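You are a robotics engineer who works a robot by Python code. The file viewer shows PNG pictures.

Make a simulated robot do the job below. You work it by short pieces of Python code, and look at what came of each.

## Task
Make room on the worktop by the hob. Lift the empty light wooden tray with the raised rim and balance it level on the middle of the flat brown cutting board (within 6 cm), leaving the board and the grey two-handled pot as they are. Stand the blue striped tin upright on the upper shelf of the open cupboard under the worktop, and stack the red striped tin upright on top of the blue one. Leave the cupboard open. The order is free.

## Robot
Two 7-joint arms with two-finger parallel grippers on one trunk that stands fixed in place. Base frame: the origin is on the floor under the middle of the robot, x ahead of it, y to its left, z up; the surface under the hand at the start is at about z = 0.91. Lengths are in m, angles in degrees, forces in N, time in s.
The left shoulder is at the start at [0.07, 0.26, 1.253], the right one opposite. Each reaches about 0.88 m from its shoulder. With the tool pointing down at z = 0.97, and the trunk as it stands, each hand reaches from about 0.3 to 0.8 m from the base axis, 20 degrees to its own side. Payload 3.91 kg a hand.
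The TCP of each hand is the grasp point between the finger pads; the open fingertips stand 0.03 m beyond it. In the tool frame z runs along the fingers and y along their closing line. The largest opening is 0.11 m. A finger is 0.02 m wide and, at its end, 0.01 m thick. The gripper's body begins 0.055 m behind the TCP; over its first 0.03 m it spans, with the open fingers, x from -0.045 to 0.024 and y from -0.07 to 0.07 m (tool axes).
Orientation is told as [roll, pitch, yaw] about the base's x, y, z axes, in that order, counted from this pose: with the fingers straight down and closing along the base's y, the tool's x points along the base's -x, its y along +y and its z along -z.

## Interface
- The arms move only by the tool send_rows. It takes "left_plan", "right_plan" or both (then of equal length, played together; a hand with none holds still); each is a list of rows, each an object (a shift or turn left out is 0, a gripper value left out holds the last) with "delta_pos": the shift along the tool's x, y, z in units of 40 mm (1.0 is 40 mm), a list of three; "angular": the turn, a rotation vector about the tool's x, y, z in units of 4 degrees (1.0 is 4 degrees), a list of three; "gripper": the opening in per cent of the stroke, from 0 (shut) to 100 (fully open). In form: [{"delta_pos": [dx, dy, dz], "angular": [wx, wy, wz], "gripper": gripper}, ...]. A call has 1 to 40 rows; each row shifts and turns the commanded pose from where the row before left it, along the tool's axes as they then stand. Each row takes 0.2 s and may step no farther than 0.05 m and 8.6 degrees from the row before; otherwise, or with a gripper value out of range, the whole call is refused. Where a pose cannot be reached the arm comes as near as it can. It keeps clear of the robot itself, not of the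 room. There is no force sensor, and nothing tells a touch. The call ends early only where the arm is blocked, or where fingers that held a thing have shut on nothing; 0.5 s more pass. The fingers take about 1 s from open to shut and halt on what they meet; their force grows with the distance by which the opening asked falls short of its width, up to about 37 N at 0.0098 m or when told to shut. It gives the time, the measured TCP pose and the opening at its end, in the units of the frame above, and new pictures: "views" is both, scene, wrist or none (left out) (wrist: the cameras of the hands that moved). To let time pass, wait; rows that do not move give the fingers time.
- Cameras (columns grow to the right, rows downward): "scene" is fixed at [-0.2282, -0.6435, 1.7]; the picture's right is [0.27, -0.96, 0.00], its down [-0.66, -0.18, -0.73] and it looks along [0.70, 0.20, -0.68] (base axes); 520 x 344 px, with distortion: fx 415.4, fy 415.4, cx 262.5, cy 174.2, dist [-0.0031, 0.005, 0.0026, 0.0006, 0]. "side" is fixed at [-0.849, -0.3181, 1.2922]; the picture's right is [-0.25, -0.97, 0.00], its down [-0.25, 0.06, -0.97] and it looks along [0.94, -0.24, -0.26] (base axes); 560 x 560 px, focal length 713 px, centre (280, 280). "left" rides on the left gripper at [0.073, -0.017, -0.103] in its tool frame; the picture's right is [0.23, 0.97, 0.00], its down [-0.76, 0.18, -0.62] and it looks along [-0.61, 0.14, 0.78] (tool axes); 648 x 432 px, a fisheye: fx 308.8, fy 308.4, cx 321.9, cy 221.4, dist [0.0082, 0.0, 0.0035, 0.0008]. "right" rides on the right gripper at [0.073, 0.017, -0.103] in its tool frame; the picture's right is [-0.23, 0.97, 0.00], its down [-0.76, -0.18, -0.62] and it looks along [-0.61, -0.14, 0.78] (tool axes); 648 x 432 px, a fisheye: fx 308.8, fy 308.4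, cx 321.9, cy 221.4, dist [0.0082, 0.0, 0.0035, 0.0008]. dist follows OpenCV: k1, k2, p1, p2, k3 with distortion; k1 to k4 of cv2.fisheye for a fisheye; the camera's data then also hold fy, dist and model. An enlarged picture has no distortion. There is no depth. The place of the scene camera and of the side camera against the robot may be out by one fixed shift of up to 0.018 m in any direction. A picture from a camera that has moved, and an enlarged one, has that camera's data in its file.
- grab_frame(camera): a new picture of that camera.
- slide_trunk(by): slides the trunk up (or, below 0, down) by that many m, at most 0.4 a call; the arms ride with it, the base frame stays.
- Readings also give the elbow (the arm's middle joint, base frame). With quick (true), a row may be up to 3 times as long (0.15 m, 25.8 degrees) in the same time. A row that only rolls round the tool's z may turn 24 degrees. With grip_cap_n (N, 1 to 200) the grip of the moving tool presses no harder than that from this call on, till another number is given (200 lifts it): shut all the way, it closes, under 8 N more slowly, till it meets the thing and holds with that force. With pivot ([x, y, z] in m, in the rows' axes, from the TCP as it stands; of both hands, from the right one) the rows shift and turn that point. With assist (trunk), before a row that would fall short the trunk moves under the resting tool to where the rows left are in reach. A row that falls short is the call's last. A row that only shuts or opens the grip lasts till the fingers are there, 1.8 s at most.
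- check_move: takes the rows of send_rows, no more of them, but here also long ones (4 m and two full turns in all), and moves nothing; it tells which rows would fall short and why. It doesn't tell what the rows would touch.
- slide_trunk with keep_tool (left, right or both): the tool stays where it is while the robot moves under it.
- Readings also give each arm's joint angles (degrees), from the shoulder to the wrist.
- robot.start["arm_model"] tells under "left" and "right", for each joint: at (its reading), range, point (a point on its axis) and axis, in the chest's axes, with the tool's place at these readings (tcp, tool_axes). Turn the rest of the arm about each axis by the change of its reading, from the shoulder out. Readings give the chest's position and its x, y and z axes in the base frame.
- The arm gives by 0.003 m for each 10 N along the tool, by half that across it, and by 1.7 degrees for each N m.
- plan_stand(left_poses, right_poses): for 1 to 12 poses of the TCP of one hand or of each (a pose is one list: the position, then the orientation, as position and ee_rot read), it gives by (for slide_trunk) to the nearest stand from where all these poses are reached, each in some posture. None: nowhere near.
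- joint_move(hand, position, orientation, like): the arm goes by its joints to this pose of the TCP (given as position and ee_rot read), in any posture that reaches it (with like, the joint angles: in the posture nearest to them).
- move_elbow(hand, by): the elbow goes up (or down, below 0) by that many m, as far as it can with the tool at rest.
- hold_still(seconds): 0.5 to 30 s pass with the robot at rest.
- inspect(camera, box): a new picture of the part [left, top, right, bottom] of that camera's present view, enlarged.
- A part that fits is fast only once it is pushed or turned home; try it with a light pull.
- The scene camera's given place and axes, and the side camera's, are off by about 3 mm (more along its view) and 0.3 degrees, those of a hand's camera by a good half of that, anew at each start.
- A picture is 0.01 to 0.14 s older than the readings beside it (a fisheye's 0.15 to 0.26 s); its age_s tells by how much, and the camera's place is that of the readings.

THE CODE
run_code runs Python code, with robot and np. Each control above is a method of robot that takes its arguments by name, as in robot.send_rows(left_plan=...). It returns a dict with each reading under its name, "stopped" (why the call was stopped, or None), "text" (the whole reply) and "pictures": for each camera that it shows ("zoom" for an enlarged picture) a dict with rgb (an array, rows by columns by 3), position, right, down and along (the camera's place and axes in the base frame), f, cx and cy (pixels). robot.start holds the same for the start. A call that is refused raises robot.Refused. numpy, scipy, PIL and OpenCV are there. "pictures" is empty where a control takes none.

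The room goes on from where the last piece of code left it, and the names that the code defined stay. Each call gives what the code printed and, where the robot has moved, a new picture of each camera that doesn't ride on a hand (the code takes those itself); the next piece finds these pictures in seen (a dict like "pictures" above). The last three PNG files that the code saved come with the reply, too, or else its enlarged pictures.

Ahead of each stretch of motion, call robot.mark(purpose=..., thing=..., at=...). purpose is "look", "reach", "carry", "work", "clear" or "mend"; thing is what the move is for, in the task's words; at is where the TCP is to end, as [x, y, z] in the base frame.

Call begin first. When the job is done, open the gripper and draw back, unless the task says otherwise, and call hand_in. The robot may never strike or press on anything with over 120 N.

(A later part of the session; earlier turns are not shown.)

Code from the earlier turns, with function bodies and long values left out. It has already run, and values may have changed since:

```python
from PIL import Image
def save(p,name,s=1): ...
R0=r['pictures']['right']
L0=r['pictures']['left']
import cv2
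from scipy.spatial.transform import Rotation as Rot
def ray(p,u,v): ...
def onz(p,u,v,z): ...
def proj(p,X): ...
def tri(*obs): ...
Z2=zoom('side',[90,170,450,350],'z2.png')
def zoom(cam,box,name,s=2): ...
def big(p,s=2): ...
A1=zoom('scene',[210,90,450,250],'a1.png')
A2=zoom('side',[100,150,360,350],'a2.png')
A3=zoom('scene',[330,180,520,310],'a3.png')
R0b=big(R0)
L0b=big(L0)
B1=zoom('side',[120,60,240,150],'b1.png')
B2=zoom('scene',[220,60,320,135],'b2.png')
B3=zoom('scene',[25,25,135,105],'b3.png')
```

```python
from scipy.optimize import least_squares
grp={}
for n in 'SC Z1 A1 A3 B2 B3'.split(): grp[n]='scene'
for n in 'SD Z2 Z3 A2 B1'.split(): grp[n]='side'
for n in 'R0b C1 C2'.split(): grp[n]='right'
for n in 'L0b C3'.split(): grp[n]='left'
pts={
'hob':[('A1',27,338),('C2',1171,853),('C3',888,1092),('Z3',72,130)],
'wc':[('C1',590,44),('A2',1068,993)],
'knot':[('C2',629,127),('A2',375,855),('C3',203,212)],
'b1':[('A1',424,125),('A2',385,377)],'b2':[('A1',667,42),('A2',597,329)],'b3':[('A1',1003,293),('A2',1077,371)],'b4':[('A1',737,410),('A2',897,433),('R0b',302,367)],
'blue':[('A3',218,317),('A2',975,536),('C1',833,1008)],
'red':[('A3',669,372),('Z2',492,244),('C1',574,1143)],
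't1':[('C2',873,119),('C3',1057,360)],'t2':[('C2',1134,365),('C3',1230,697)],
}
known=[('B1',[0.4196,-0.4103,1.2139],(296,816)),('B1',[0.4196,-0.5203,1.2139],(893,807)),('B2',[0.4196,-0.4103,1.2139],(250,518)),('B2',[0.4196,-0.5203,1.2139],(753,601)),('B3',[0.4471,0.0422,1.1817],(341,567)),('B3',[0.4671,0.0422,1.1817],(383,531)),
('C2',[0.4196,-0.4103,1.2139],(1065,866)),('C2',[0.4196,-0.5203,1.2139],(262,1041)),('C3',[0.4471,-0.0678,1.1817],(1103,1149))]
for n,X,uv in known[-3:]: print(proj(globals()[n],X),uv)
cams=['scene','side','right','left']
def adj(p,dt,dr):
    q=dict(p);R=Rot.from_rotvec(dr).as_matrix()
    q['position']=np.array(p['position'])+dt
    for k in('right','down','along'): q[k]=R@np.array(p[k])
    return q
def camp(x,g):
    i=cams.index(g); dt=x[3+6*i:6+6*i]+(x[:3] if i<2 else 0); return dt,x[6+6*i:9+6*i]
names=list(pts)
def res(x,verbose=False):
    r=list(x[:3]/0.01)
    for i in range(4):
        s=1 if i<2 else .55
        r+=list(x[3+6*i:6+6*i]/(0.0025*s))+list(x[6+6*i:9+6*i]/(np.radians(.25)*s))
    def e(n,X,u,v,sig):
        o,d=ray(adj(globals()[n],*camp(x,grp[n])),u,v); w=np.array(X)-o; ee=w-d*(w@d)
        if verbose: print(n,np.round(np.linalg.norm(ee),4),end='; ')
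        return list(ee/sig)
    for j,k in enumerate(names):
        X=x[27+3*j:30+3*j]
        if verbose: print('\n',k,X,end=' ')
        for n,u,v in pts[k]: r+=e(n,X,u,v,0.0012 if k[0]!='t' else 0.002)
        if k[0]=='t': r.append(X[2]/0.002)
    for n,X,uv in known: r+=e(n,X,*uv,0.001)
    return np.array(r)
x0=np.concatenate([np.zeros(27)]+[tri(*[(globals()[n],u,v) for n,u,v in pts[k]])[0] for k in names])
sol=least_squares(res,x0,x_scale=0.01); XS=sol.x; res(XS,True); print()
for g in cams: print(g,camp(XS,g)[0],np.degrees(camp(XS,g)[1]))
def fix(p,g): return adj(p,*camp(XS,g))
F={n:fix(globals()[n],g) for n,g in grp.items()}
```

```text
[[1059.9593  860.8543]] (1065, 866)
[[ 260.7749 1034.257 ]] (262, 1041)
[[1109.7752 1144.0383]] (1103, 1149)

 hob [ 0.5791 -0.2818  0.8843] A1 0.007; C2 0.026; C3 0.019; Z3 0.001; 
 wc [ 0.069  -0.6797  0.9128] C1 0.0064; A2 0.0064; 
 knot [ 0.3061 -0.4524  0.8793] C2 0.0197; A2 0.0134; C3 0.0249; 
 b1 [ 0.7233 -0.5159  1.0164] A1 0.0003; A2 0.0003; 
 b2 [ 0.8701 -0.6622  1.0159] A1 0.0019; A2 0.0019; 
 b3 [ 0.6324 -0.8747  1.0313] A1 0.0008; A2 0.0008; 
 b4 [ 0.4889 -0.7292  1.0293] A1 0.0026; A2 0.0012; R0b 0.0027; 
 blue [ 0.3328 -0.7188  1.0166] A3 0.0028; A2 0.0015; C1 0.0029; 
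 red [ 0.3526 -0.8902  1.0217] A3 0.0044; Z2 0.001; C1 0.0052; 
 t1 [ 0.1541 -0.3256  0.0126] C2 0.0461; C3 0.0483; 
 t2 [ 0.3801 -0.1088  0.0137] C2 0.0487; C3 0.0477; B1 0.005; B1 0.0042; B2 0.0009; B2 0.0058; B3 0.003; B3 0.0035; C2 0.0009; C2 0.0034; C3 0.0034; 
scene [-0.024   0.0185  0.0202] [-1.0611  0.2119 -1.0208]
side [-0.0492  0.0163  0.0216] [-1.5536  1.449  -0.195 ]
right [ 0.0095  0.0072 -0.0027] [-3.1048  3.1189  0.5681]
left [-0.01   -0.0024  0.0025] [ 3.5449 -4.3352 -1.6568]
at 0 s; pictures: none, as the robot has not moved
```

```python
for k in names: print(k,tri(*[(globals()[n],u,v) for n,u,v in pts[k]]))
for k in('t1','t2'):
    for n,u,v in pts[k]: print(k,n,onz(globals()[n],u,v,0))
```

```text
hob (array([ 0.5678, -0.2818,  0.9158]), [0.003, 0.0026, 0.005, 0.0049])
wc (array([ 0.0935, -0.6589,  0.915 ]), [0.0046, 0.0046])
knot (array([ 0.3102, -0.4469,  0.9134]), [0.0015, 0.0045, 0.0034])
b1 (array([ 0.6916, -0.5102,  1.0435]), [0.0025, 0.0025])
b2 (array([ 0.8267, -0.6463,  1.0439]), [0.003, 0.003])
b3 (array([ 0.6183, -0.8529,  1.0451]), [0.0014, 0.0014])
b4 (array([ 0.489 , -0.7154,  1.038 ]), [0.0037, 0.0044, 0.0075])
blue (array([ 0.3402, -0.7055,  1.0211]), [0.0032, 0.0042, 0.0064])
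red (array([ 0.3593, -0.8701,  1.0218]), [0.0037, 0.0047, 0.0067])
t1 (array([ 0.2393, -0.2962,  0.5684]), [0.0627, 0.0627])
t2 (array([ 0.3726, -0.1637,  0.5721]), [0.0633, 0.0633])
t1 C2 [ 0.2539 -0.2279  0.    ]
t1 C3 [ 0.0233 -0.4621  0.    ]
t2 C2 [0.4856 0.0044 0.    ]
t2 C3 [ 0.2588 -0.2257  0.    ]
at 0 s; pictures: none, as the robot has not moved
```

```python
pts['t1']=[('C2',873,119),('C3',1230,697)]; del pts['t2']; names=list(pts)
x0=np.concatenate([np.zeros(27)]+[tri(*[(globals()[n],u,v) for n,u,v in pts[k]])[0] for k in names])
sol=least_squares(res,x0,x_scale=0.01); XS=sol.x; res(XS,True); print()
for g in cams: print(g,camp(XS,g)[0],np.degrees(camp(XS,g)[1]))
F={n:fix(globals()[n],g) for n,g in grp.items()}
D1=zoom('side',[60,300,260,560],'d1.png'); D2=zoom('scene',[180,220,330,344],'d2.png'); D3=zoom('side',[290,200,450,330],'d3.png')
F['D1']=fix(D1,'side');F['D2']=fix(D2,'scene');F['D3']=fix(D3,'side')
```

```text
hob [ 0.5675 -0.2787  0.9123] A1 0.0009; C2 0.0015; C3 0.0008; Z3 0.0009; 
 wc [ 0.0924 -0.6568  0.9105] C1 0.0003; A2 0.0003; 
 knot [ 0.3088 -0.4455  0.9095] C2 0.0003; A2 0.0003; C3 0.0004; 
 b1 [ 0.6957 -0.5043  1.0354] A1 0.0003; A2 0.0003; 
 b2 [ 0.8324 -0.641   1.0348] A1 0.0008; A2 0.0008; 
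 b3 [ 0.6238 -0.8483  1.0357] A1 0.0004; A2 0.0004; 
 b4 [ 0.4894 -0.7116  1.0336] A1 0.0013; A2 0.0011; R0b 0.0014; 
 blue [ 0.3401 -0.7015  1.0172] A3 0.0005; A2 0.0006; C1 0.0003; 
 red [ 0.3593 -0.8655  1.0181] A3 0.0005; Z2 0.0004; C1 0.0002; 
 t1 [ 0.2556 -0.2271 -0.0002] C2 0.0008; C3 0.0008; B1 0.0009; B1 0.0006; B2 0.0006; B2 0.0008; B3 0.0005; B3 0.0004; C2 0.0009; C2 0.001; C3 0.0009; 
scene [ 0.0019  0.0063 -0.0044] [ 0.1085  0.0474 -0.0076]
side [ 0.0027  0.0061 -0.004 ] [ 0.1142  0.1614 -0.0875]
right [-0.0008 -0.0002  0.0008] [ 0.018  -0.0959  0.0525]
left [-0.0008  0.0006 -0.0005] [-0.0603  0.0782 -0.0229]
d1.png {'position': array([-0.849 , -0.3181,  1.2922]), 'right': array([-0.2475, -0.9689,  0.    ]), 'down': array([-0.2499,  0.0639, -0.9662]), 'along': array([ 0.9361, -0.2392, -0.258 ]), 'f': 1535.0, 'cx': 538.5, 'cy': -43.1, 'age_s': 0.046}
d2.png {'position': array([-0.2282, -0.6435,  1.7   ]), 'right': array([ 0.2703, -0.9628,  0.    ]), 'down': array([-0.6588, -0.185 , -0.7292]), 'along': array([ 0.7021,  0.1971, -0.6843]), 'f': 1165.5, 'cx': 280.9, 'cy': -128.5, 'age_s': 0.085}
d3.png {'position': array([-0.849 , -0.3181,  1.2922]), 'right': array([-0.2475, -0.9689,  0.    ]), 'down': array([-0.2499,  0.0639, -0.9662]), 'along': array([ 0.9361, -0.2392, -0.258 ]), 'f': 2494.5, 'cx': -35.0, 'cy': 332.5, 'age_s': 0.046}
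at 0 s; pictures: d1.png, d2.png, d3.png
```

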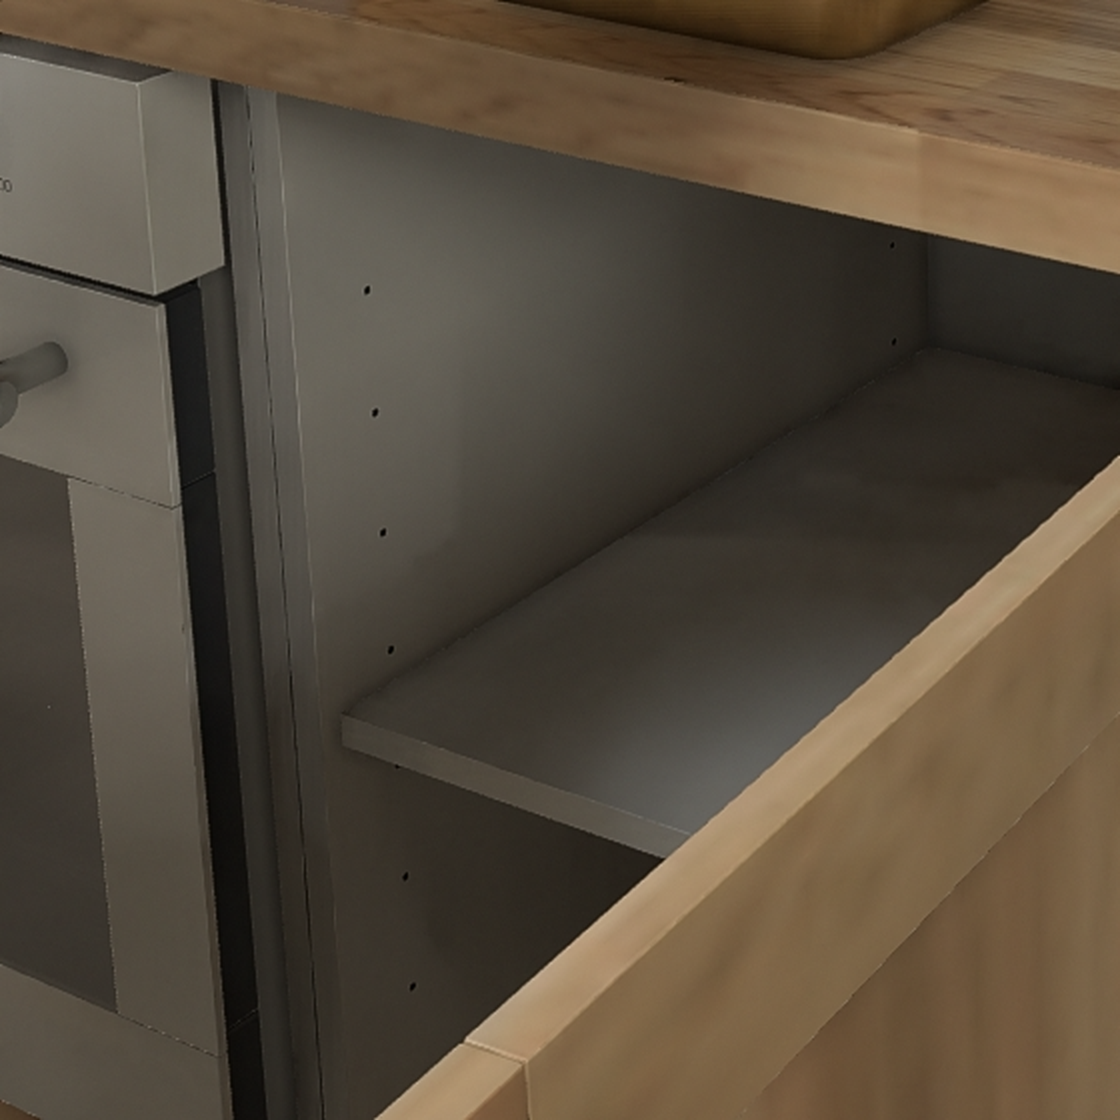

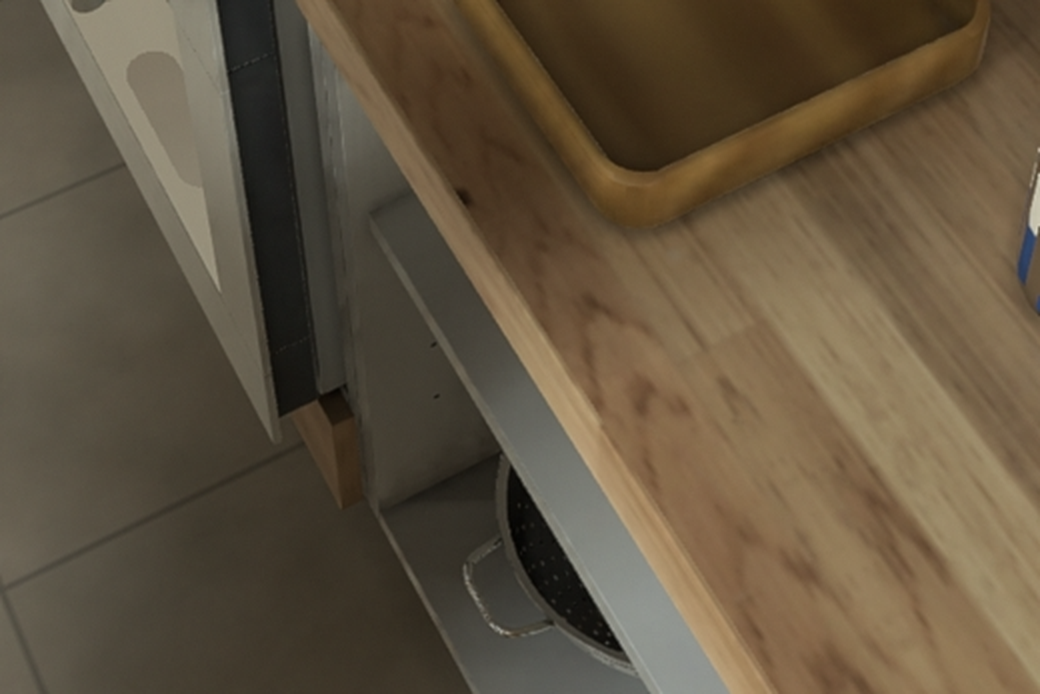

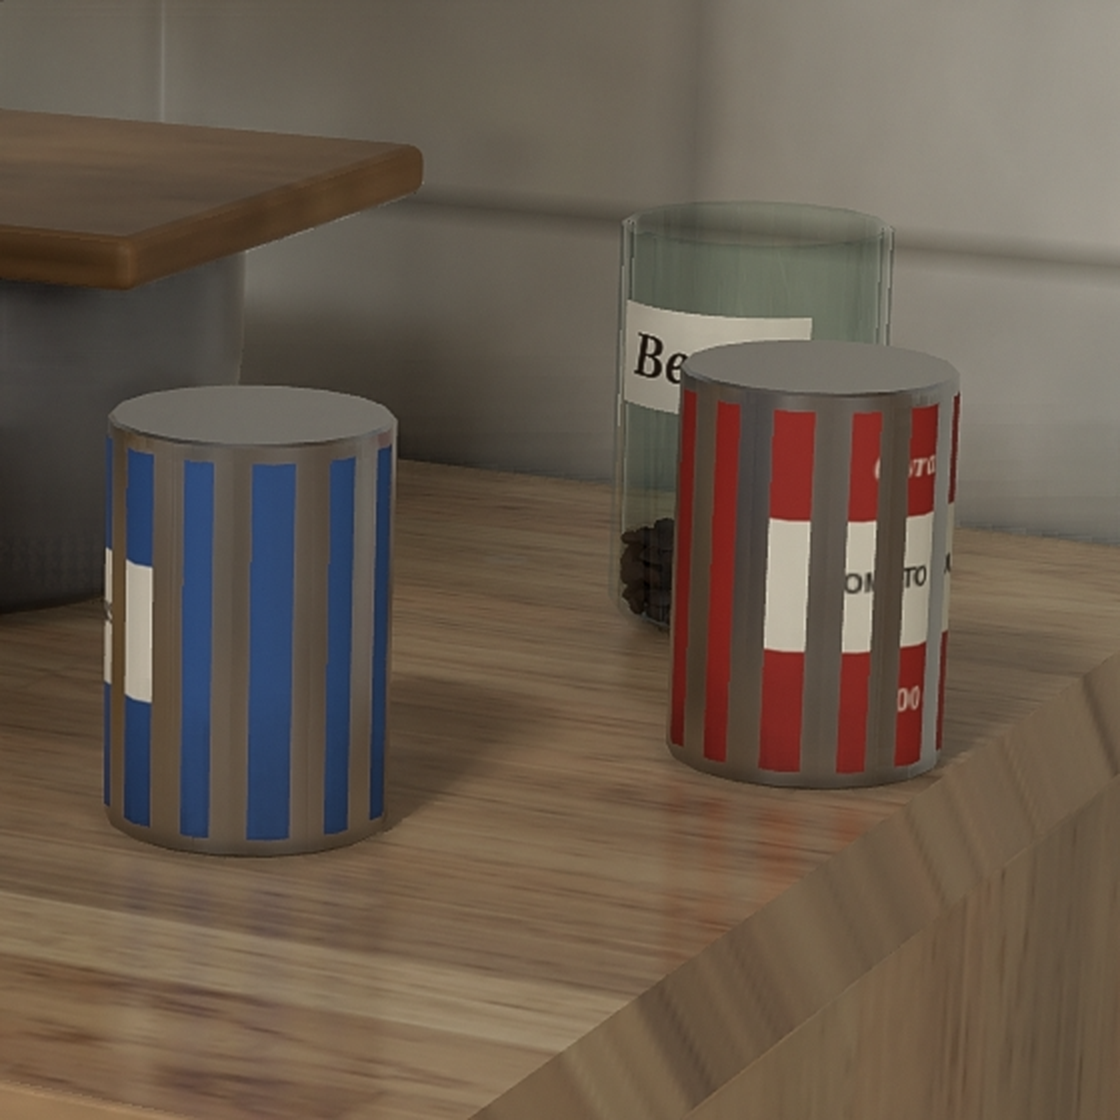

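```python
ZW=0.910
e1=onz(F['C2'],497,0,ZW); e2=onz(F['C2'],1295,688,ZW); wc=np.array([0.0924,-0.6568,ZW])
print(e1,e2,np.degrees(np.arctan2(*(e2-wc)[[1,0]])),np.degrees(np.arctan2(*(e2-e1)[[1,0]])))
e3=onz(F['C1'],684,1295,ZW); print(e3,np.degrees(np.arctan2(*(e3-wc)[[1,0]])))
ang=np.radians(45)
U=np.array([np.cos(ang),np.sin(ang),0]); V=np.array([np.sin(ang),-np.cos(ang),0]); O=np.array([wc[0],wc[1],0])
def K(X): X=np.array(X)-O; return np.array([X@U,X@V,X[2]])
def W(u,v,z): return O+u*U+v*V+np.array([0,0,z])
s=tri((F['D1'],343,715),(F['D2'],371,214));print('shelf left front',s,K(s[0])); zs=s[0][2]
print('shelf right front',K(onz(F['C3'],428,135,zs)),K(onz(F['C3'],1062,955,zs)),K(onz(F['D1'],690,835,zs)),'back',K(onz(F['D1'],930,347,zs)))
def onv(p,u,v,vv):
    o,d=ray(p,u,v); t=(vv-(o-O)@V)/(d@V); return o+t*d
print('wt under',K(onv(F['A2'],1066,1100,0)))
print('carcass left front edge top',K(onv(F['D1'],277,93,0.04)))
s=tri((F['D1'],173,507),(F['D2'],229,70));print('oven door',s,K(s[0]))
print('door top edge',[K(onz(F['SD'],u,v,0.866)) for u,v in[(327,373),(119,559),(340,376)]], [K(onz(F['C1'],u,v,0.866)) for u,v in[(816,0),(818,235),(757,0)]])
s=tri((F['D1'],463,1043),(F['D1'],463,1043.001)) if 0 else None
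print('door joint',K(onz(F['D1'],463,1043,0.866)),K(onz(F['D1'],525,1062,0.866)))
for k,j in zip(names,range(99)): print(k,K(XS[27+3*j:30+3*j]))
print('robot',K([0,0,0]),'rsh',K([.07,-.26,1.25]),'lsh',K([.07,.26,1.25]))
# tins
for nm,c,l,r_ in[('blue',[0.3401,-0.7015,1.0172],(108,420),(398,420)),('red',[0.3593,-0.8655,1.018],(680,372),(960,372))]:
    for uv in(l,r_):
        o,d=ray(F['D3'],*uv); n=np.cross(d,[0,0,1]);n/=np.linalg.norm(n); print(nm,(np.array(c)-o)@n)
s=tri((F['D3'],757,223),(F['A3'],770,110));print('jar top',s,K(s[0]))
# tray
for z in(0.945,0.95):
  print(z,[K(onz(F['C2'],u,v,z))[:2] for u,v in[(450,206),(1060,686),(1080,757),(822,1068),(760,1084),(220,785),(192,715),(350,227)]])
  print([K(onz(F['A2'],u,v,z))[:2] for u,v in[(60,657),(265,596),(320,592),(740,654),(60,679),(480,759),(580,748),(760,672)]])
```

```text
[ 0.2767 -0.4748  0.91  ] [ 0.5126 -0.2377  0.91  ] 44.926564812843424 45.154444996358535
[ 0.4654 -1.031   0.91  ] -45.09084800359909
shelf left front (array([ 0.5456, -0.2982,  0.5203]), [0.0006, 0.0006]) [0.574  0.0669 0.5203]
shelf right front [0.0386 0.073  0.5203] [0.5711 0.071  0.5203] [0.362  0.0678 0.5203] back [0.5743 0.5907 0.5203]
wt under [-0.0005 -0.      0.871 ]
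carcass left front edge top [0.5594 0.04   0.8499]
oven door (array([ 0.5333, -0.2263,  0.6469]), [0.0027, 0.0027]) [0.6162 0.0074 0.6469]
door top edge [array([0.0352, 0.0032, 0.866 ]), array([-0.0007, -0.4926,  0.866 ]), array([0.0129, 0.0027, 0.866 ])] [array([ 0.0336, -0.0546,  0.866 ]), array([ 0.0363, -0.0059,  0.866 ]), array([ 0.0164, -0.0438,  0.866 ])]
door joint [ 0.0019 -0.4644  0.866 ] [-0.0145 -0.4627  0.866 ]
hob [0.6034 0.0686 0.9123]
wc [ 0.     -0.      0.9105]
knot [0.3024 0.0036 0.9095]
b1 [0.5344 0.3188 1.0354]
b2 [0.5344 0.5121 1.0348]
b3 [0.2403 0.5111 1.0357]
b4 [0.242  0.3194 1.0336]
blue [0.1436 0.2068 1.0172]
red [0.0411 0.3363 1.0181]
t1 [ 0.4193 -0.1885 -0.0002]
robot [ 0.3991 -0.5298  0.    ] rsh [ 0.2647 -0.2964  1.25  ] lsh [ 0.6324 -0.6641  1.25  ]
blue 0.03669883494568585
blue -0.03715264670514972
red 0.03569620317908425
red -0.03777208987779369
jar top (array([ 0.4983, -0.9085,  1.0304]), [0.0, 0.0]) [0.109  0.465  1.0304]
0.945 [array([0.2713, 0.0461]), array([0.5031, 0.0465]), array([0.5264, 0.0599]), array([0.527 , 0.2135]), array([0.5088, 0.2345]), array([0.2664, 0.2331]), array([0.2505, 0.2146]), array([0.2495, 0.0647])]
[array([0.5301, 0.0716]), array([0.5272, 0.2094]), array([0.5095, 0.2294]), array([0.2709, 0.2293]), array([0.5034, 0.0431]), array([0.2735, 0.0353]), array([0.2482, 0.0682]), array([0.247 , 0.2068])]
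0.95 [array([0.2721, 0.046 ]), array([0.501 , 0.0464]), array([0.524 , 0.0596]), array([0.5246, 0.2113]), array([0.5067, 0.2321]), array([0.2673, 0.2307]), array([0.2515, 0.2124]), array([0.2506, 0.0644])]
[array([0.5163, 0.0573]), array([0.5134, 0.1931]), array([0.496 , 0.2129]), array([0.2609, 0.2127]), array([0.4899, 0.0293]), array([0.2634, 0.0216]), array([0.2384, 0.054 ]), array([0.2373, 0.1905])]
at 0 s; pictures: none, as the robot has not moved
```

```python
AM=robot.start['arm_model']['right']; q0=np.array(AM['at']); PT=np.array(AM['point']); AX=np.array(AM['axis']); AX/=np.linalg.norm(AX,axis=1)[:,None]; RG=np.array(AM['range'])
TA=np.array(AM['tool_axes']).T; TA=Rot.from_matrix(TA).as_matrix()
def rodr(a,t):
    Kx=np.array([[0,-a[2],a[1]],[a[2],0,-a[0]],[-a[1],a[0],0]]); return np.eye(3)+np.sin(t)*Kx+(1-np.cos(t))*Kx@Kx
def fk(q,cz=1.2549):
    R=np.eye(3);t=np.array([0.0012,0,cz]);P=[];A=[]
    for i in range(7):
        P.append(R@PT[i]+t);A.append(R@AX[i])
        Ri=rodr(AX[i],np.radians(q[i]-q0[i])); t=t+R@(PT[i]-Ri@PT[i]); R=R@Ri
    return R@np.array(AM['tcp'])+t,R@TA,np.array(P),np.array(A)
R00=np.diag([-1.,1,-1])
def rpy2R(e): return Rot.from_euler('xyz',e,degrees=True).as_matrix()@R00
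def R2rpy(R): return Rot.from_matrix(R@R00.T).as_euler('xyz',degrees=True)
print(fk(np.zeros(7)))
def rows_between(p0,R0_,poses):
    rows=[]
    for it in poses:
        p,R=it[0],it[1]
        row={'delta_pos':[float(a) for a in R0_.T@(p-p0)/0.04],'angular':[float(a) for a in np.degrees(Rot.from_matrix(R0_.T@R).as_rotvec())/4]}
        if len(it)>2 and it[2] is not None: row['gripper']=float(it[2])
        rows.append(row);p0,R0_=p,R
    return rows
ST=robot.start
def cur(): return np.array(ST['right_position']),rpy2R(ST['right_ee_rot'])
Rt=rpy2R([0,0,45])
r=robot.check_move(right_plan=rows_between(*cur(),[(W(.388,.049,1.02),Rt),(W(.388,.049,0.95),Rt),(W(.388,.049,1.12),Rt),(W(.388,.324,1.12),Rt),(W(.388,.324,1.075),Rt)]))
print(r)
```

```text
(array([ 0.071 , -0.2601,  0.377 ]), array([[-1.    ,  0.0001,  0.0001],
       [ 0.0001,  1.    , -0.0002],
       [-0.0001, -0.0002, -1.    ]]), array([[ 0.071 , -0.1875,  1.255 ],
       [ 0.071 , -0.2599,  1.255 ],
       [ 0.071 , -0.26  ,  1.1415],
       [ 0.102 , -0.26  ,  0.8765],
       [ 0.0711, -0.2601,  0.6445],
       [ 0.0711, -0.2601,  0.567 ],
       [ 0.071 , -0.2601,  0.512 ]]), array([[ 0.    , -1.    ,  0.0002],
       [-1.    ,  0.    , -0.0001],
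       [ 0.0001, -0.0003, -1.    ],
       [-0.0001, -1.    ,  0.0003],
       [-1.    ,  0.0001, -0.    ],
       [-0.0001, -1.    ,  0.0002],
       [ 0.0001, -0.0002, -1.    ]]))
{'stopped': None, 'text': 'right hand would fall short: row 4 (row 4: joint 2 at its end (1 is at the shoulder); short by 0.005 m and 0.0 degrees; another posture of the arm reaches the last pose; with assist the robot looks for a place from which the rows are in reach)', 'right hand would fall short': 'row 4 (row 4: joint 2 at its end (1 is at the shoulder); short by 0.005 m and 0.0 degrees; another posture of the arm reaches the last pose; with assist the robot looks for a place from which the rows are in reach)', 'pictures': {}}
at 0 s; pictures: scene, side
```

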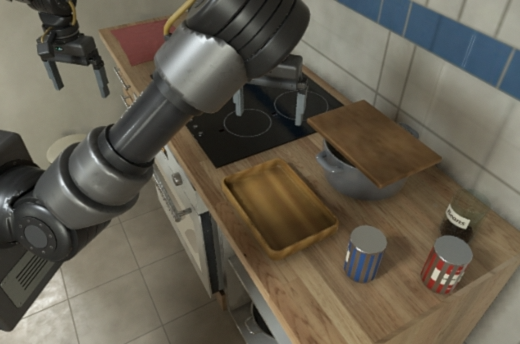

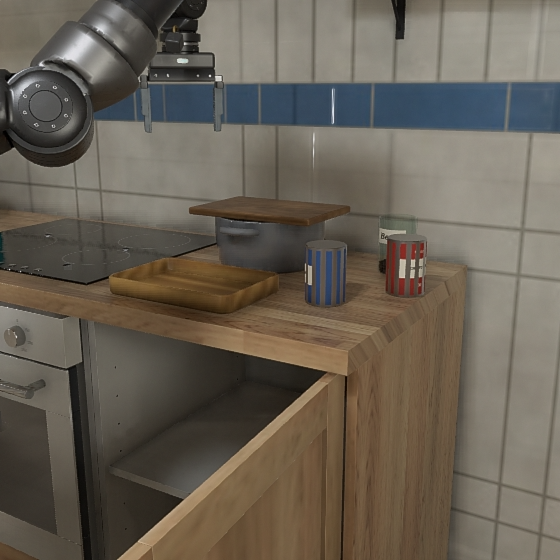

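```python
def jac(q,cz):
    p,R,P,A=fk(q,cz); return p,R,np.vstack([np.cross(A,p-P).T,A.T*0.3])
def ik(p,R,q,cz=1.2549,n=60,lim=True):
    q=np.array(q,float)
    for i in range(n):
        pp,RR,J=jac(q,cz); e=np.concatenate([p-pp,0.3*Rot.from_matrix(R@RR.T).as_rotvec()])
        if np.linalg.norm(e)<1e-4: return q,True
        dq=np.degrees(J.T@np.linalg.solve(J@J.T+1e-4*np.eye(6),e)); m=np.abs(dq).max()
        if m>20: dq*=20/m
        q=q+dq
        if lim: q=np.clip(q,RG[:,0],RG[:,1])
    return q,False
rng=np.random.default_rng(0)
def margin(q): return np.minimum(q-RG[:,0],RG[:,1]-q).min()
def sols(p,R,cz=1.2549,n=100,show=True,sep=20):
    out=[]
    for i in range(n):
        q,ok=ik(p,R,rng.uniform(RG[:,0],RG[:,1]),cz)
        if ok: out.append(q)
    out.sort(key=lambda q:-margin(q)); o2=[]
    for q in out:
        if all(np.abs(q-o).max()>sep for o in o2): o2.append(q)
    o2.sort(key=lambda q:q[2])
    if show:
        for q in o2: print('  ',np.round(q).astype(int),'m',round(margin(q)),'elbowK',K(fk(q,cz)[2][3]).round(2))
    return o2
def sideR(az,tilt,camup=True):
    # az: heading from +V toward +U (deg); tilt below horizontal
    h=np.cos(np.radians(az))*V+np.sin(np.radians(az))*U; t=np.radians(tilt); Z=np.array([0,0,1.])
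    z=np.cos(t)*h-np.sin(t)*Z; x=np.sin(t)*h+np.cos(t)*Z
    if not camup: x=-x
    return np.stack([x,np.cross(z,x),z],1)
for nm,p,R,cz in[('tray grasp',W(.388,.049,.95),Rt,1.255),('tray place',W(.388,.324,1.075),Rt,1.255),('blue',W(.1436,.2068,.975),sideR(-10,15),1.255),('red',W(.041,.336,.975),sideR(-20,15),1.255),('shelf',W(.3,.15,.585),sideR(0,15),1.0)]:
    print(nm); sols(p,R,cz)
```

```text
tray grasp
   [ 110   62 -128  122  -68   -3  101] m 16 elbowK [0.17 0.07 1.3 ]
   [  93   66 -103  122  -81   -4  100] m 3 elbowK [0.16 0.07 1.26]
   [-50 147  -2 124 -19   1 107] m 0 elbowK [0.3  0.04 1.44]
   [-52 132  17 123 -42   0 104] m 14 elbowK [0.23 0.06 1.39]
   [-66 119  46 123 -64  -2 102] m 0 elbowK [0.18 0.07 1.32]
   [ 94 -14 105 122  76  -4 118] m 8 elbowK [ 0.58 -0.08  1.28]
   [111  -6 130 123  48  -1 116] m 17 elbowK [ 0.53 -0.05  1.37]
   [120   4 145 124  28   1 113] m 2 elbowK [ 0.47 -0.03  1.42]
tray place
   [  83   29  -21   11   80 -115 -150] m 0 elbowK [0.38 0.07 1.24]
   [-61 145   6  52 -41  56  71] m 2 elbowK [0.32 0.06 1.38]
   [  86   40   18    6  -79 -106   -7] m 4 elbowK [0.29 0.08 1.26]
   [108  30 134  32  72  52 160] m 12 elbowK [0.33 0.07 1.33]
blue
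   [ -37   47   16  118   46  -52 -142] m 26 elbowK [-0.03 -0.19  1.04]
   [ -23   25   34  119   21  -49 -155] m 17 elbowK [ 0.06 -0.25  0.94]
   [ 39  -2 105 118 -51 -53 167] m 5 elbowK [ 0.42 -0.12  0.95]
   [ 88  33 130 116  84 -93 -29] m 0 elbowK [0.32 0.08 1.23]
   [ 63  10 135 116 -80 -61 153] m 4 elbowK [ 0.43 -0.01  1.07]
   [102  39 139 118  43 -89 -10] m 8 elbowK [0.28 0.08 1.29]
red
   [ 164  137 -145   88   14  -42 -138] m 2 elbowK [ 0.04 -0.14  0.99]
   [  98   95 -144   88   18  -55  -66] m 3 elbowK [-0.01 -0.04  1.23]
   [  71   94 -120   88   17  -56  -61] m 27 elbowK [-0.   -0.03  1.24]
   [ 42  93 -94  88  17 -56 -58] m 53 elbowK [ 0.   -0.02  1.25]
   [ 19  93 -72  88  16 -56 -56] m 54 elbowK [ 0.   -0.02  1.25]
   [ -7  95 -49  88  15 -57 -52] m 52 elbowK [ 0.01 -0.01  1.26]
   [-64 122 -27  88  -4 -59   9] m 2 elbowK [0.16 0.06 1.31]
   [-40 103 -26  88  11 -58 -34] m 26 elbowK [0.05 0.01 1.29]
   [-54 112 -24  88   4 -60 -14] m 12 elbowK [0.1  0.04 1.31]
   [-59  80  20  88  19 -53 -75] m 7 elbowK [-0.02 -0.05  1.2 ]
   [ -33   61   21   88   20  -48 -108] m 33 elbowK [-0.02 -0.11  1.09]
   [ -22   49   30   88   17  -44 -128] m 44 elbowK [ 0.01 -0.13  1.03]
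   [  -9   37   41   88   11  -41 -149] m 23 elbowK [ 0.08 -0.14  0.96]
   [   6   26   56   88    4  -39 -172] m 0 elbowK [ 0.17 -0.13  0.93]
   [ 20  19  71  88  -3 -39 168] m 4 elbowK [ 0.25 -0.1   0.93]
   [ 36  16  87  88 -10 -41 147] m 25 elbowK [ 0.32 -0.05  0.97]
   [ 52  17 103  88 -16 -43 126] m 40 elbowK [ 0.36 -0.    1.03]
   [ 71  22 121  88 -20 -48  99] m 26 elbowK [0.37 0.05 1.13]
   [ 85  30 133  88 -20 -52  75] m 14 elbowK [0.34 0.07 1.2 ]
   [160  84 142  88  14 -57 -48] m 5 elbowK [ 0.02 -0.01  1.27]
shelf
   [  66   56 -132  108  -49 -104   16] m 11 elbowK [0.2  0.06 0.89]
   [  51   59 -107  105  -73 -107   26] m 8 elbowK [0.17 0.04 0.85]
   [  -6   47  -45  104   82  -42 -151] m 2 elbowK [ 0.07 -0.12  0.73]
   [ -16   34  -19  106   63  -34 -158] m 14 elbowK [ 0.08 -0.19  0.69]
   [  8 -21  65 109 -16 -23 165] m 2 elbowK [ 0.39 -0.33  0.64]
   [ 49 -16 132 106 -67 -35 143] m 7 elbowK [ 0.51 -0.17  0.74]
   [ 170  136  143  105   76  -40 -153] m 0 elbowK [ 0.07 -0.14  0.71]
at 0 s; pictures: none, as the robot has not moved
```

```python
def ortho(p,z,u0,u1,v0,v1,res=0.0003):
    us=np.arange(u1,u0,-res); vs=np.arange(v1,v0,-res); UU,VV=np.meshgrid(us,vs)
    X=O+UU.reshape(-1,1)*U+VV.reshape(-1,1)*V+np.array([0,0,z]); uv=proj(p,X).reshape(*UU.shape,2).astype('float32')
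    im=cv2.remap(np.asarray(p['rgb']).astype('uint8'),uv[...,0],uv[...,1],cv2.INTER_LINEAR).copy()
    for u in np.arange(np.ceil(u0*50)/50,u1,0.02):
        x=int((u1-u)/res); cv2.line(im,(x,0),(x,12),(255,255,0),1); cv2.putText(im,'%.2f'%u,(x-15,25),0,0.4,(255,255,0))
    for v in np.arange(np.ceil(v0*100)/100,v1,0.01):
        y=int((v1-v)/res); cv2.line(im,(0,y),(12,y),(255,255,0),1); cv2.putText(im,'%.2f'%v,(14,y+4),0,0.4,(255,255,0))
    return im
Image.fromarray(ortho(F['C2'],0.943,0.23,0.55,0.0,0.26)).save('o1.png')
for cz in(1.33,1.405):
    print(cz); sols(W(.388,.324,1.075),Rt,cz,n=150,sep=10)
```

```text
1.33
   [ 102   38 -146   36  -66   44   48] m 1 elbowK [0.33 0.08 1.37]
   [  96   35 -139   22  -75   43   36] m 8 elbowK [0.35 0.07 1.34]
   [  68   30  -12   28   73 -113 -140] m 2 elbowK [0.36 0.06 1.24]
   [ 83  40  -8   2 -76 -77  -9] m 0 elbowK [0.3  0.08 1.33]
   [  84   27   15    2   76  -77 -148] m 0 elbowK [0.38 0.07 1.33]
   [  69   35   33   24  -75 -110  -14] m 5 elbowK [0.31 0.07 1.25]
   [ 97  32 131  24  75  43 166] m 6 elbowK [0.33 0.08 1.35]
   [100  28 133  35  66  43 155] m 14 elbowK [0.35 0.07 1.37]
   [108  28 147  51  38  50 130] m 0 elbowK [0.36 0.06 1.41]
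1.405
   [  92   38 -143   33  -57   42   52] m 4 elbowK [0.33 0.08 1.39]
   [  88   35 -137   21  -66   43   42] m 10 elbowK [0.35 0.07 1.37]
   [ 71  39  -3   8 -67 -74 -16] m 6 elbowK [0.3  0.08 1.34]
   [  56   27    6   38   51 -103 -121] m 12 elbowK [0.35 0.04 1.25]
   [  63   26    7   27   63  -95 -134] m 20 elbowK [0.37 0.05 1.28]
   [  53   28    8   44   40 -105 -111] m 10 elbowK [0.34 0.03 1.23]
   [  51   27   13   49   25 -106  -99] m 9 elbowK [0.33 0.03 1.22]
   [  49   27   18   51    9 -106  -86] m 9 elbowK [0.33 0.02 1.21]
   [  72   25   20   11   68  -78 -142] m 9 elbowK [0.38 0.06 1.33]
   [  49   27   24   51  -10 -106  -71] m 9 elbowK [0.33 0.02 1.21]
   [ 59  35  25  28 -62 -97 -25] m 18 elbowK [0.3  0.06 1.27]
   [  78   27   27    2   66  -67 -141] m 0 elbowK [0.37 0.07 1.36]
   [  51   27   29   49  -25 -106  -59] m 9 elbowK [0.33 0.03 1.22]
   [  53   29   31   43  -42 -105  -45] m 10 elbowK [0.32 0.04 1.23]
   [ 90  31 139  26  63  42 157] m 8 elbowK [0.34 0.08 1.38]
   [ 96  29 147  42  45  45 138] m 0 elbowK [0.35 0.07 1.41]
at 0 s; pictures: o1.png
```

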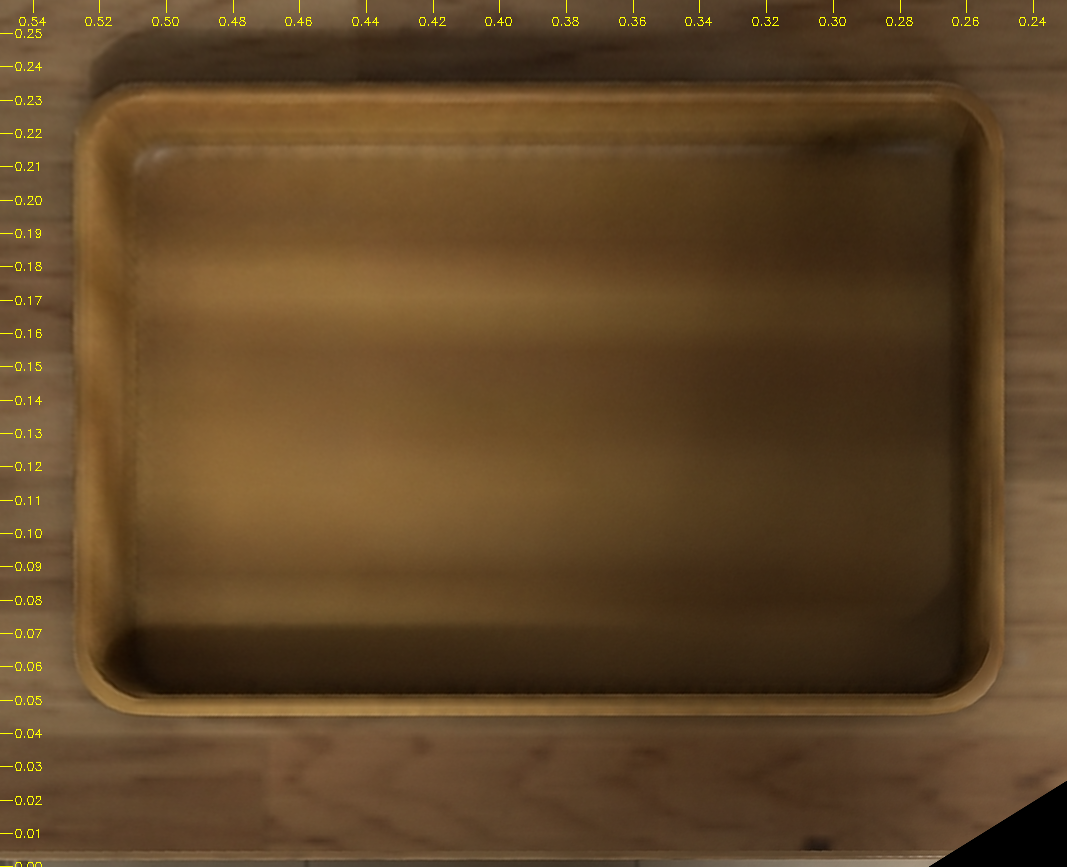

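```python
def lean(a): 
    R=Rot.from_rotvec(np.radians(a)*V).as_matrix()@Rt
    return R
print(lean(20)[:,2]@U)
def chk(poses):
    r=robot.check_move(right_plan=rows_between(*cur(),poses)); return r['text']
for a in(0,10,20,30):
    R=lean(a)
    print(a,chk([(W(.388,.049,1.02),R),(W(.388,.049,0.95),R),(W(.388,.049,1.11),R),(W(.388,.324,1.11),R),(W(.388,.324,1.075),R),(W(.388,.324,1.13),R)]))
    S=sols(W(.388,.324,1.075),R,n=200,sep=10,show=False)
    for q in S:
        if q[0]<60 and q[1]>60: print('   ',q.round(),round(margin(q)))
```

```text
0.34202014332566866
0 right hand would fall short: row 6 (row 6: joint 2 at its end (1 is at the shoulder); short by 0.018 m and 0.0 degrees; another posture of the arm reaches the last pose; with assist the robot looks for a place from which the rows are in reach)
    [-59. 147.  -3.  56. -27.  58.  82.] 0
    [-61. 146.   4.  53. -38.  57.  73.] 1
    [-63. 145.  13.  48. -51.  55.  62.] 2
10 every row is in reach
    [-57. 146. -22.  59.  21.  55. 113.] 1
    [-56. 145. -16.  60.   9.  56. 105.] 2
    [-55. 143.  -7.  60.  -7.  56.  93.] 4
    [-56. 140.   2.  59. -24.  55.  81.] 7
    [-60. 137.  17.  53. -45.  52.  65.] 6
    [-63. 137.  25.  49. -55.  50.  57.] 3
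20 every row is in reach
    [-62. 143. -33.  51.  55.  47. 136.] 4
    [-54. 139. -12.  62.  13.  53. 104.] 8
    [-53. 137.  -7.  62.   3.  54.  97.] 10
    [-53. 135.   0.  62.  -9.  54.  88.] 12
    [-54. 133.   7.  61. -20.  53.  81.] 12
    [-56. 131.  17.  58. -34.  52.  71.] 10
    [-59. 130.  27.  55. -46.  49.  62.] 7
    [-63. 129.  37.  50. -57.  47.  53.] 3
30 every row is in reach
    [-62. 138. -26.  51.  56.  45. 133.] 4
    [-56. 135. -16.  59.  34.  50. 116.] 10
    [-54. 133. -10.  61.  21.  52. 106.] 12
    [-52. 129.   1.  63.   2.  53.  93.] 14
    [-53. 127.   9.  62. -12.  52.  83.] 13
    [-54. 125.  17.  61. -22.  52.  76.] 12
    [-57. 124.  26.  59. -34.  50.  68.] 9
    [-61. 123.  35.  56. -44.  49.  60.] 5
at 0 s; pictures: scene, side
```

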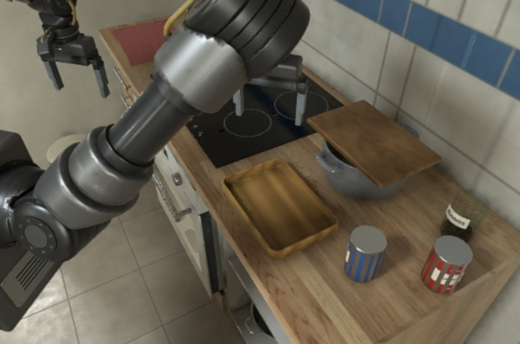

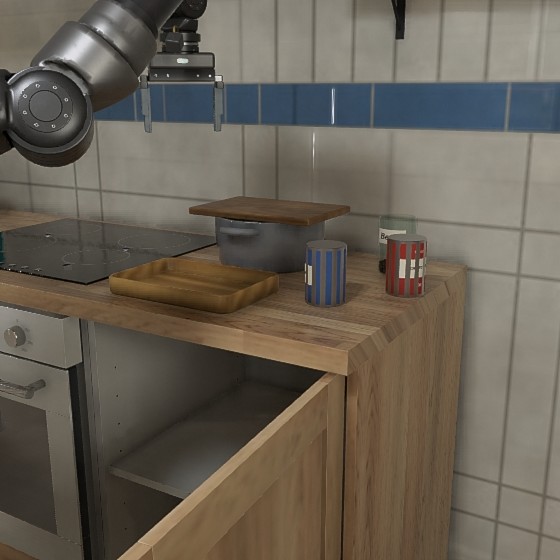

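```python
from scipy.spatial.transform import Slerp
from scipy.interpolate import BSpline
def path(way,vmax=0.04,wmax=7.0,blend=0.04,acc=0.012,vend=0.006,v0=0.008):
    """way: list of (p,R,grip); corners are rounded; returns a pose per row"""
    P=np.array([w[0] for w in way]); Q=Rot.from_matrix([w[1] for w in way]).as_quat()
    for i in range(1,len(Q)):
        if Q[i]@Q[i-1]<0: Q[i]=-Q[i]
    Rs=Rot.from_quat(Q)
    L=[max(np.linalg.norm(P[i+1]-P[i]),np.degrees((Rs[i].inv()*Rs[i+1]).magnitude())/wmax*vmax,1e-5) for i in range(len(P)-1)]
    S=np.concatenate([[0],np.cumsum(L)]); n=max(int(S[-1]/0.001),20); s=np.linspace(0,S[-1],n)
    Pp=np.stack([np.interp(s,S,P[:,k]) for k in range(3)],1); Qq=Slerp(S,Rs)(s).as_quat()
    for i in range(1,n):
        if Qq[i]@Qq[i-1]<0: Qq[i]=-Qq[i]
    Y=np.hstack([Pp,Qq]); h=int(blend/(S[-1]/n)); Ys=Y.copy()
    for i in range(n):
        k=min(h,i,n-1-i); Ys[i]=Y[i-k:i+k+1].mean(0)
    Rr=Rot.from_quat(Ys[:,3:]); dl=np.maximum(np.linalg.norm(np.diff(Ys[:,:3],axis=0),axis=1),np.degrees((Rr[:-1].inv()*Rr[1:]).magnitude())/wmax*vmax)
    l=np.concatenate([[0],np.cumsum(dl)]); lm=(l[1:]+l[:-1])/2
    vel=np.minimum(vmax,np.minimum(np.sqrt(v0**2+2*acc*lm),np.sqrt(vend**2+2*acc*0.5*(l[-1]-lm))))
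    t=np.concatenate([[0],np.cumsum(dl/vel)]); N=max(1,int(np.ceil(t[-1]))); out=[]
    G=[w[2] if len(w)>2 else None for w in way]
    for tt in np.linspace(0,t[-1],N+1)[1:]:
        y=np.array([np.interp(tt,t,Ys[:,k]) for k in range(7)]); ss=np.interp(tt,t,s)
        g=None if any(a is None for a in G) else float(np.interp(ss,S,G))
        out.append((y[:3],Rot.from_quat(y[3:]).as_matrix(),g))
    return out
BOX={'top':([0,0,.871],[2,.66,.91]),'doorA':([0.005,-.2,.1],[.038,.05,.868]),'doorB':([-.025,-.57,.1],[.023,-.2,.868]),'rwall':([0,.03,0],[.038,.6,.87]),'lwall':([.574,.045,0],[1.2,.6,.87]),'oven':([.6,0,.1],[1.2,.1,.87]),'handle':([.63,-.06,.7],[1.2,0,.78]),'shelf':([0,.067,.5],[.6,.6,.52]),'rail':([0,.045,.845],[.6,.6,.871]),'board':([.24,.29,.91],[.535,.52,1.035])}
def dbox(k,b): return np.linalg.norm(np.maximum(0,np.maximum(np.array(b[0])-k,k-np.array(b[1]))))
def body(q,cz):
    p,R,P,A=fk(q,cz); S=[]
    for t in np.linspace(0,1,6): S.append(('upper',P[1]+(P[3]-P[1])*t,.065))
    for t in np.linspace(0,1,6): S.append(('fore',P[3]+(P[5]-P[3])*t,.055))
    return S+hand(p,R)
def hand(p,R):
    S=[('wrist',p+R@np.array([0,0,-.135]),.045),('cam',p+R@np.array([.082,.019,-.115]),.027)]
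    for y in(-.07,.07):
        for x in(-.045,.024): S.append(('body',p+R@np.array([x,y,-.055]),0))
        for x in(-.01,.01): S.append(('tip',p+R@np.array([x,y,.03]),0))
    return S
def clear(q,cz,only=None):
    return min((dbox(K(c),b)-r,n,bn) for n,c,r in body(q,cz) if only is None or n in only for bn,b in BOX.items())
def sim(poses,q,cz,kn=0.0,every=2):
    q=np.array(q,float)
    for i,(p,R,*_) in enumerate(poses):
        if kn:
            J=jac(q,cz)[2]; nv=np.linalg.svd(J)[2][-1]; x=(q-RG.mean(1))/(RG[:,1]-RG[:,0])*2
            g=-x**3; q=q+nv*np.clip(kn*(nv@g),-6,6)
        q,ok=ik(p,R,q,cz)
        if i%every==0 or i==len(poses)-1 or not ok:
            c=clear(q,cz,('upper','fore'));c2=clear(q,cz,('wrist','cam','body','tip'))
            print(i,K(p).round(2),q.round().astype(int),ok,'el',K(fk(q,cz)[2][3]).round(2),round(c[0],3),c[1:],round(c2[0],3),c2[1:])
    return q
RT=lean(15); BL=np.array([0.3401,-0.7015,0]); RD=np.array([0.3593,-0.8655,0]); Z=np.array([0,0,1.])
Rb=sideR(15,25,False)
q=sim(path([cur(),(W(.383,.049,1.02),RT),(W(.383,.049,.952),RT)]),q0,1.255,every=5)
q=sim(path([(W(.383,.049,.952),RT),(W(.383,.049,1.11),RT),(W(.383,.324,1.11),RT),(W(.383,.324,1.077),RT)]),q,1.255,every=5)
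q1=q
for kn in(0,20):
    print('kn',kn)
    q=sim(path([(W(.383,.324,1.077),RT),(W(.383,.324,1.14),RT),(BL+.98*Z-.12*Rb[:,2],Rb),(BL+.98*Z,Rb)]),q1,1.255,kn)
```

```text
0 [0.37 0.1  1.23] [-16 136  21 108 -71  40 128] True el [ 0.16 -0.04  1.52] 0.377 ('fore', 'board') 0.213 ('tip', 'board')
5 [0.38 0.06 1.08] [-24 119  18 127 -56  14 112] True el [0.11 0.01 1.42] 0.274 ('fore', 'board') 0.141 ('tip', 'top')
10 [0.38 0.05 0.96] [-45 114  18 127 -41  -4  93] True el [0.12 0.04 1.35] 0.179 ('fore', 'top') 0.019 ('tip', 'top')
11 [0.38 0.05 0.95] [-47 114  18 126 -40  -5  92] True el [0.12 0.04 1.34] 0.171 ('fore', 'top') 0.01 ('tip', 'top')
0 [0.38 0.05 0.97] [-44 114  18 127 -42  -3  93] True el [0.12 0.04 1.35] 0.184 ('fore', 'top') 0.024 ('tip', 'top')
5 [0.38 0.09 1.11] [-20 118  18 119 -57  20  92] True el [0.1  0.   1.42] 0.269 ('fore', 'board') 0.132 ('tip', 'board')
10 [0.38 0.28 1.11] [-45 130  18  72 -48  44  68] True el [0.21 0.04 1.41] 0.204 ('fore', 'board') 0.043 ('tip', 'board')
14 [0.38 0.32 1.08] [-58 134  18  56 -42  51  66] True el [0.25 0.06 1.37] 0.171 ('fore', 'board') 0.01 ('tip', 'board')
kn 0
0 [0.38 0.32 1.09] [-56 134  17  55 -42  53  66] True el [0.25 0.06 1.38] 0.184 ('fore', 'board') 0.024 ('tip', 'board')
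2 [0.37 0.31 1.13] [-45 130  18  64 -48  46  68] True el [0.2  0.05 1.41] 0.223 ('fore', 'board') 0.068 ('tip', 'board')
4 [0.32 0.28 1.12] [-27 112  18  85 -53  23  76] True el [0.09 0.02 1.38] 0.203 ('fore', 'board') 0.057 ('tip', 'board')
6 [0.28 0.24 1.1 ] [  8  81  20  97 -84  -6  75] True el [ 0.02 -0.01  1.21] 0.199 ('fore', 'board') 0.044 ('tip', 'board')
8 [0.24 0.21 1.08] [-25  69  58 112 -84 -14  83] True el [-0.01 -0.06  1.15] 0.179 ('upper', 'top') 0.049 ('tip', 'board')
10 [0.2  0.17 1.07] [-29  54  70 123 -84 -21  86] True el [-0.03 -0.13  1.08] 0.147 ('upper', 'doorA') 0.098 ('tip', 'board')
12 [0.16 0.14 1.05] [-30  39  78 130 -82 -26  85] True el [-0.01 -0.2   1.02] 0.082 ('upper', 'doorB') 0.102 ('cam', 'top')
14 [0.12 0.12 1.02] [-26  25  83 131 -76 -29  76] True el [ 0.03 -0.26  0.96] 0.025 ('upper', 'doorB') 0.065 ('cam', 'top')
16 [0.13 0.17 1.  ] [-17  25  77 121 -71 -35  63] True el [ 0.07 -0.23  0.94] 0.015 ('upper', 'doorA') 0.036 ('cam', 'top')
18 [0.14 0.2  0.98] [-12  25  73 115 -67 -37  55] True el [ 0.09 -0.21  0.93] 0.017 ('upper', 'doorA') 0.021 ('cam', 'top')
19 [0.14 0.21 0.98] [-11  25  72 113 -65 -38  53] True el [ 0.1  -0.2   0.93] 0.019 ('upper', 'doorA') 0.017 ('cam', 'top')
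kn 20
0 [0.38 0.32 1.09] [-56 135  16  56 -41  53  67] True el [0.25 0.06 1.38] 0.184 ('fore', 'board') 0.024 ('tip', 'board')
2 [0.37 0.31 1.13] [-44 131  14  65 -43  47  71] True el [0.21 0.04 1.42] 0.223 ('fore', 'board') 0.068 ('tip', 'board')
4 [0.32 0.28 1.12] [-25 115  11  86 -47  25  79] True el [0.09 0.01 1.39] 0.203 ('fore', 'board') 0.057 ('tip', 'board')
6 [0.28 0.24 1.1 ] [ 26  98 -22 101 -58   5  82] True el [ 0.   -0.02  1.3 ] 0.199 ('fore', 'board') 0.044 ('tip', 'board')
8 [0.24 0.21 1.08] [ 39 112 -56 116 -28  -3  94] True el [-0.03 -0.08  1.36] 0.218 ('fore', 'board') 0.049 ('tip', 'board')
10 [0.2  0.17 1.07] [ 47 119 -79 125  -8 -15  95] True el [-0.06 -0.13  1.37] 0.221 ('fore', 'top') 0.098 ('tip', 'board')
12 [0.16 0.14 1.05] [  55  123 -102  131   14  -25   88] True el [-0.08 -0.17  1.35] 0.184 ('fore', 'top') 0.102 ('cam', 'top')
14 [0.12 0.12 1.02] [  65  122 -124  131   37  -29   78] True el [-0.09 -0.18  1.32] 0.146 ('fore', 'top') 0.065 ('cam', 'top')
16 [0.13 0.17 1.  ] [  63  113 -122  122   37  -31   85] True el [-0.07 -0.12  1.3 ] 0.114 ('fore', 'top') 0.036 ('cam', 'top')
18 [0.14 0.2  0.98] [  57  108 -117  116   37  -32   89] True el [-0.05 -0.09  1.29] 0.099 ('fore', 'top') 0.021 ('cam', 'top')
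19 [0.14 0.21 0.98] [  54  106 -115  115   37  -32   91] True el [-0.05 -0.08  1.29] 0.095 ('fore', 'top') 0.017 ('cam', 'top')
at 0 s; pictures: none, as the robot has not moved
```

```python
CMD=list(cur())
def report(r):
    global ST
    ST=r; p,R=cur()
    print('stopped',r['stopped'],'t',r['time'],'K',K(p),'rpy',r['right_ee_rot'],'w',r['right_gripper_width'],'\nq',r['right_joint angles'],'elbowK',K(r['right_elbow']),'chest',r['chest position'],'err',p-CMD[0],np.degrees(Rot.from_matrix(R@CMD[1].T).as_rotvec()))
def go(way,g0=None,views='none',**kw):
    ex={k:kw.pop(k) for k in list(kw) if k in('grip_cap_n','assist')}
    poses=path([(CMD[0],CMD[1],g0)]+way,**kw); rows=rows_between(CMD[0],CMD[1],poses)
    r=robot.send_rows(right_plan=rows,views=views,**ex); CMD[0],CMD[1]=poses[-1][:2]; print(len(rows),'rows'); report(r); return r
PG=W(.3835,.049,.953)
robot.mark(purpose='reach',thing='light wooden tray',at=PG.tolist())
r=go([(W(.3835,.049,1.03),RT,38),(PG,RT,38)],g0=100,views='wrist')
print(r['text']); save(r['pictures']['right'],'w.png',2)
E1=zoom('side',[90,200,300,340],'e1.png')
```

```text
12 rows
stopped None t 3.0 K [0.3839 0.0486 0.9538] rpy [-0.1, -15.0, 45.0] w 0.042 
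q [-46.3, 114.9, 17.4, 126.0, -39.7, -4.4, 92.7] elbowK [0.1251 0.0442 1.3493] chest [0.0012, -0.0001, 1.2549] err [-0.      0.0006  0.0008] [-0.0683 -0.0683 -0.0259]
time: 3.0
left_position: [0.4573, -0.0132, 1.2116]
left_ee_rot: [0.1, 0.0, 0.1]
left_gripper_width: 0.11
left_joint angles: [135.4, -2.6, -110.8, 94.1, -62.9, 43.6, -171.0]
left_elbow: [0.3409, 0.2147, 1.5134]
right_position: [0.3982, -0.4197, 0.9538]
right_ee_rot: [-0.1, -15.0, 45.0]
right_gripper_width: 0.042
right_joint angles: [-46.3, 114.9, 17.4, 126.0, -39.7, -4.4, 92.7]
right_elbow: [0.2121, -0.5996, 1.3493]
right joints allow a turn about the tool's z of: [80.0, -260.0]
trunk travel left (down, up): [-0.763, 0.177]
chest position: [0.0012, -0.0001, 1.2549]
chest axes: [[1.0, 0.0, -0.0001], [0.0, 1.0, 0.0003], [0.0001, -0.0003, 1.0]]
e1.png {'position': array([-0.849 , -0.3181,  1.2922]), 'right': array([-0.2475, -0.9689,  0.    ]), 'down': array([-0.2499,  0.0639, -0.9662]), 'along': array([ 0.9361, -0.2392, -0.258 ]), 'f': 1900.5, 'cx': 506.7, 'cy': 306.7, 'age_s': 0.065}
at 3 s; pictures: scene, side, w.png, e1.png
```

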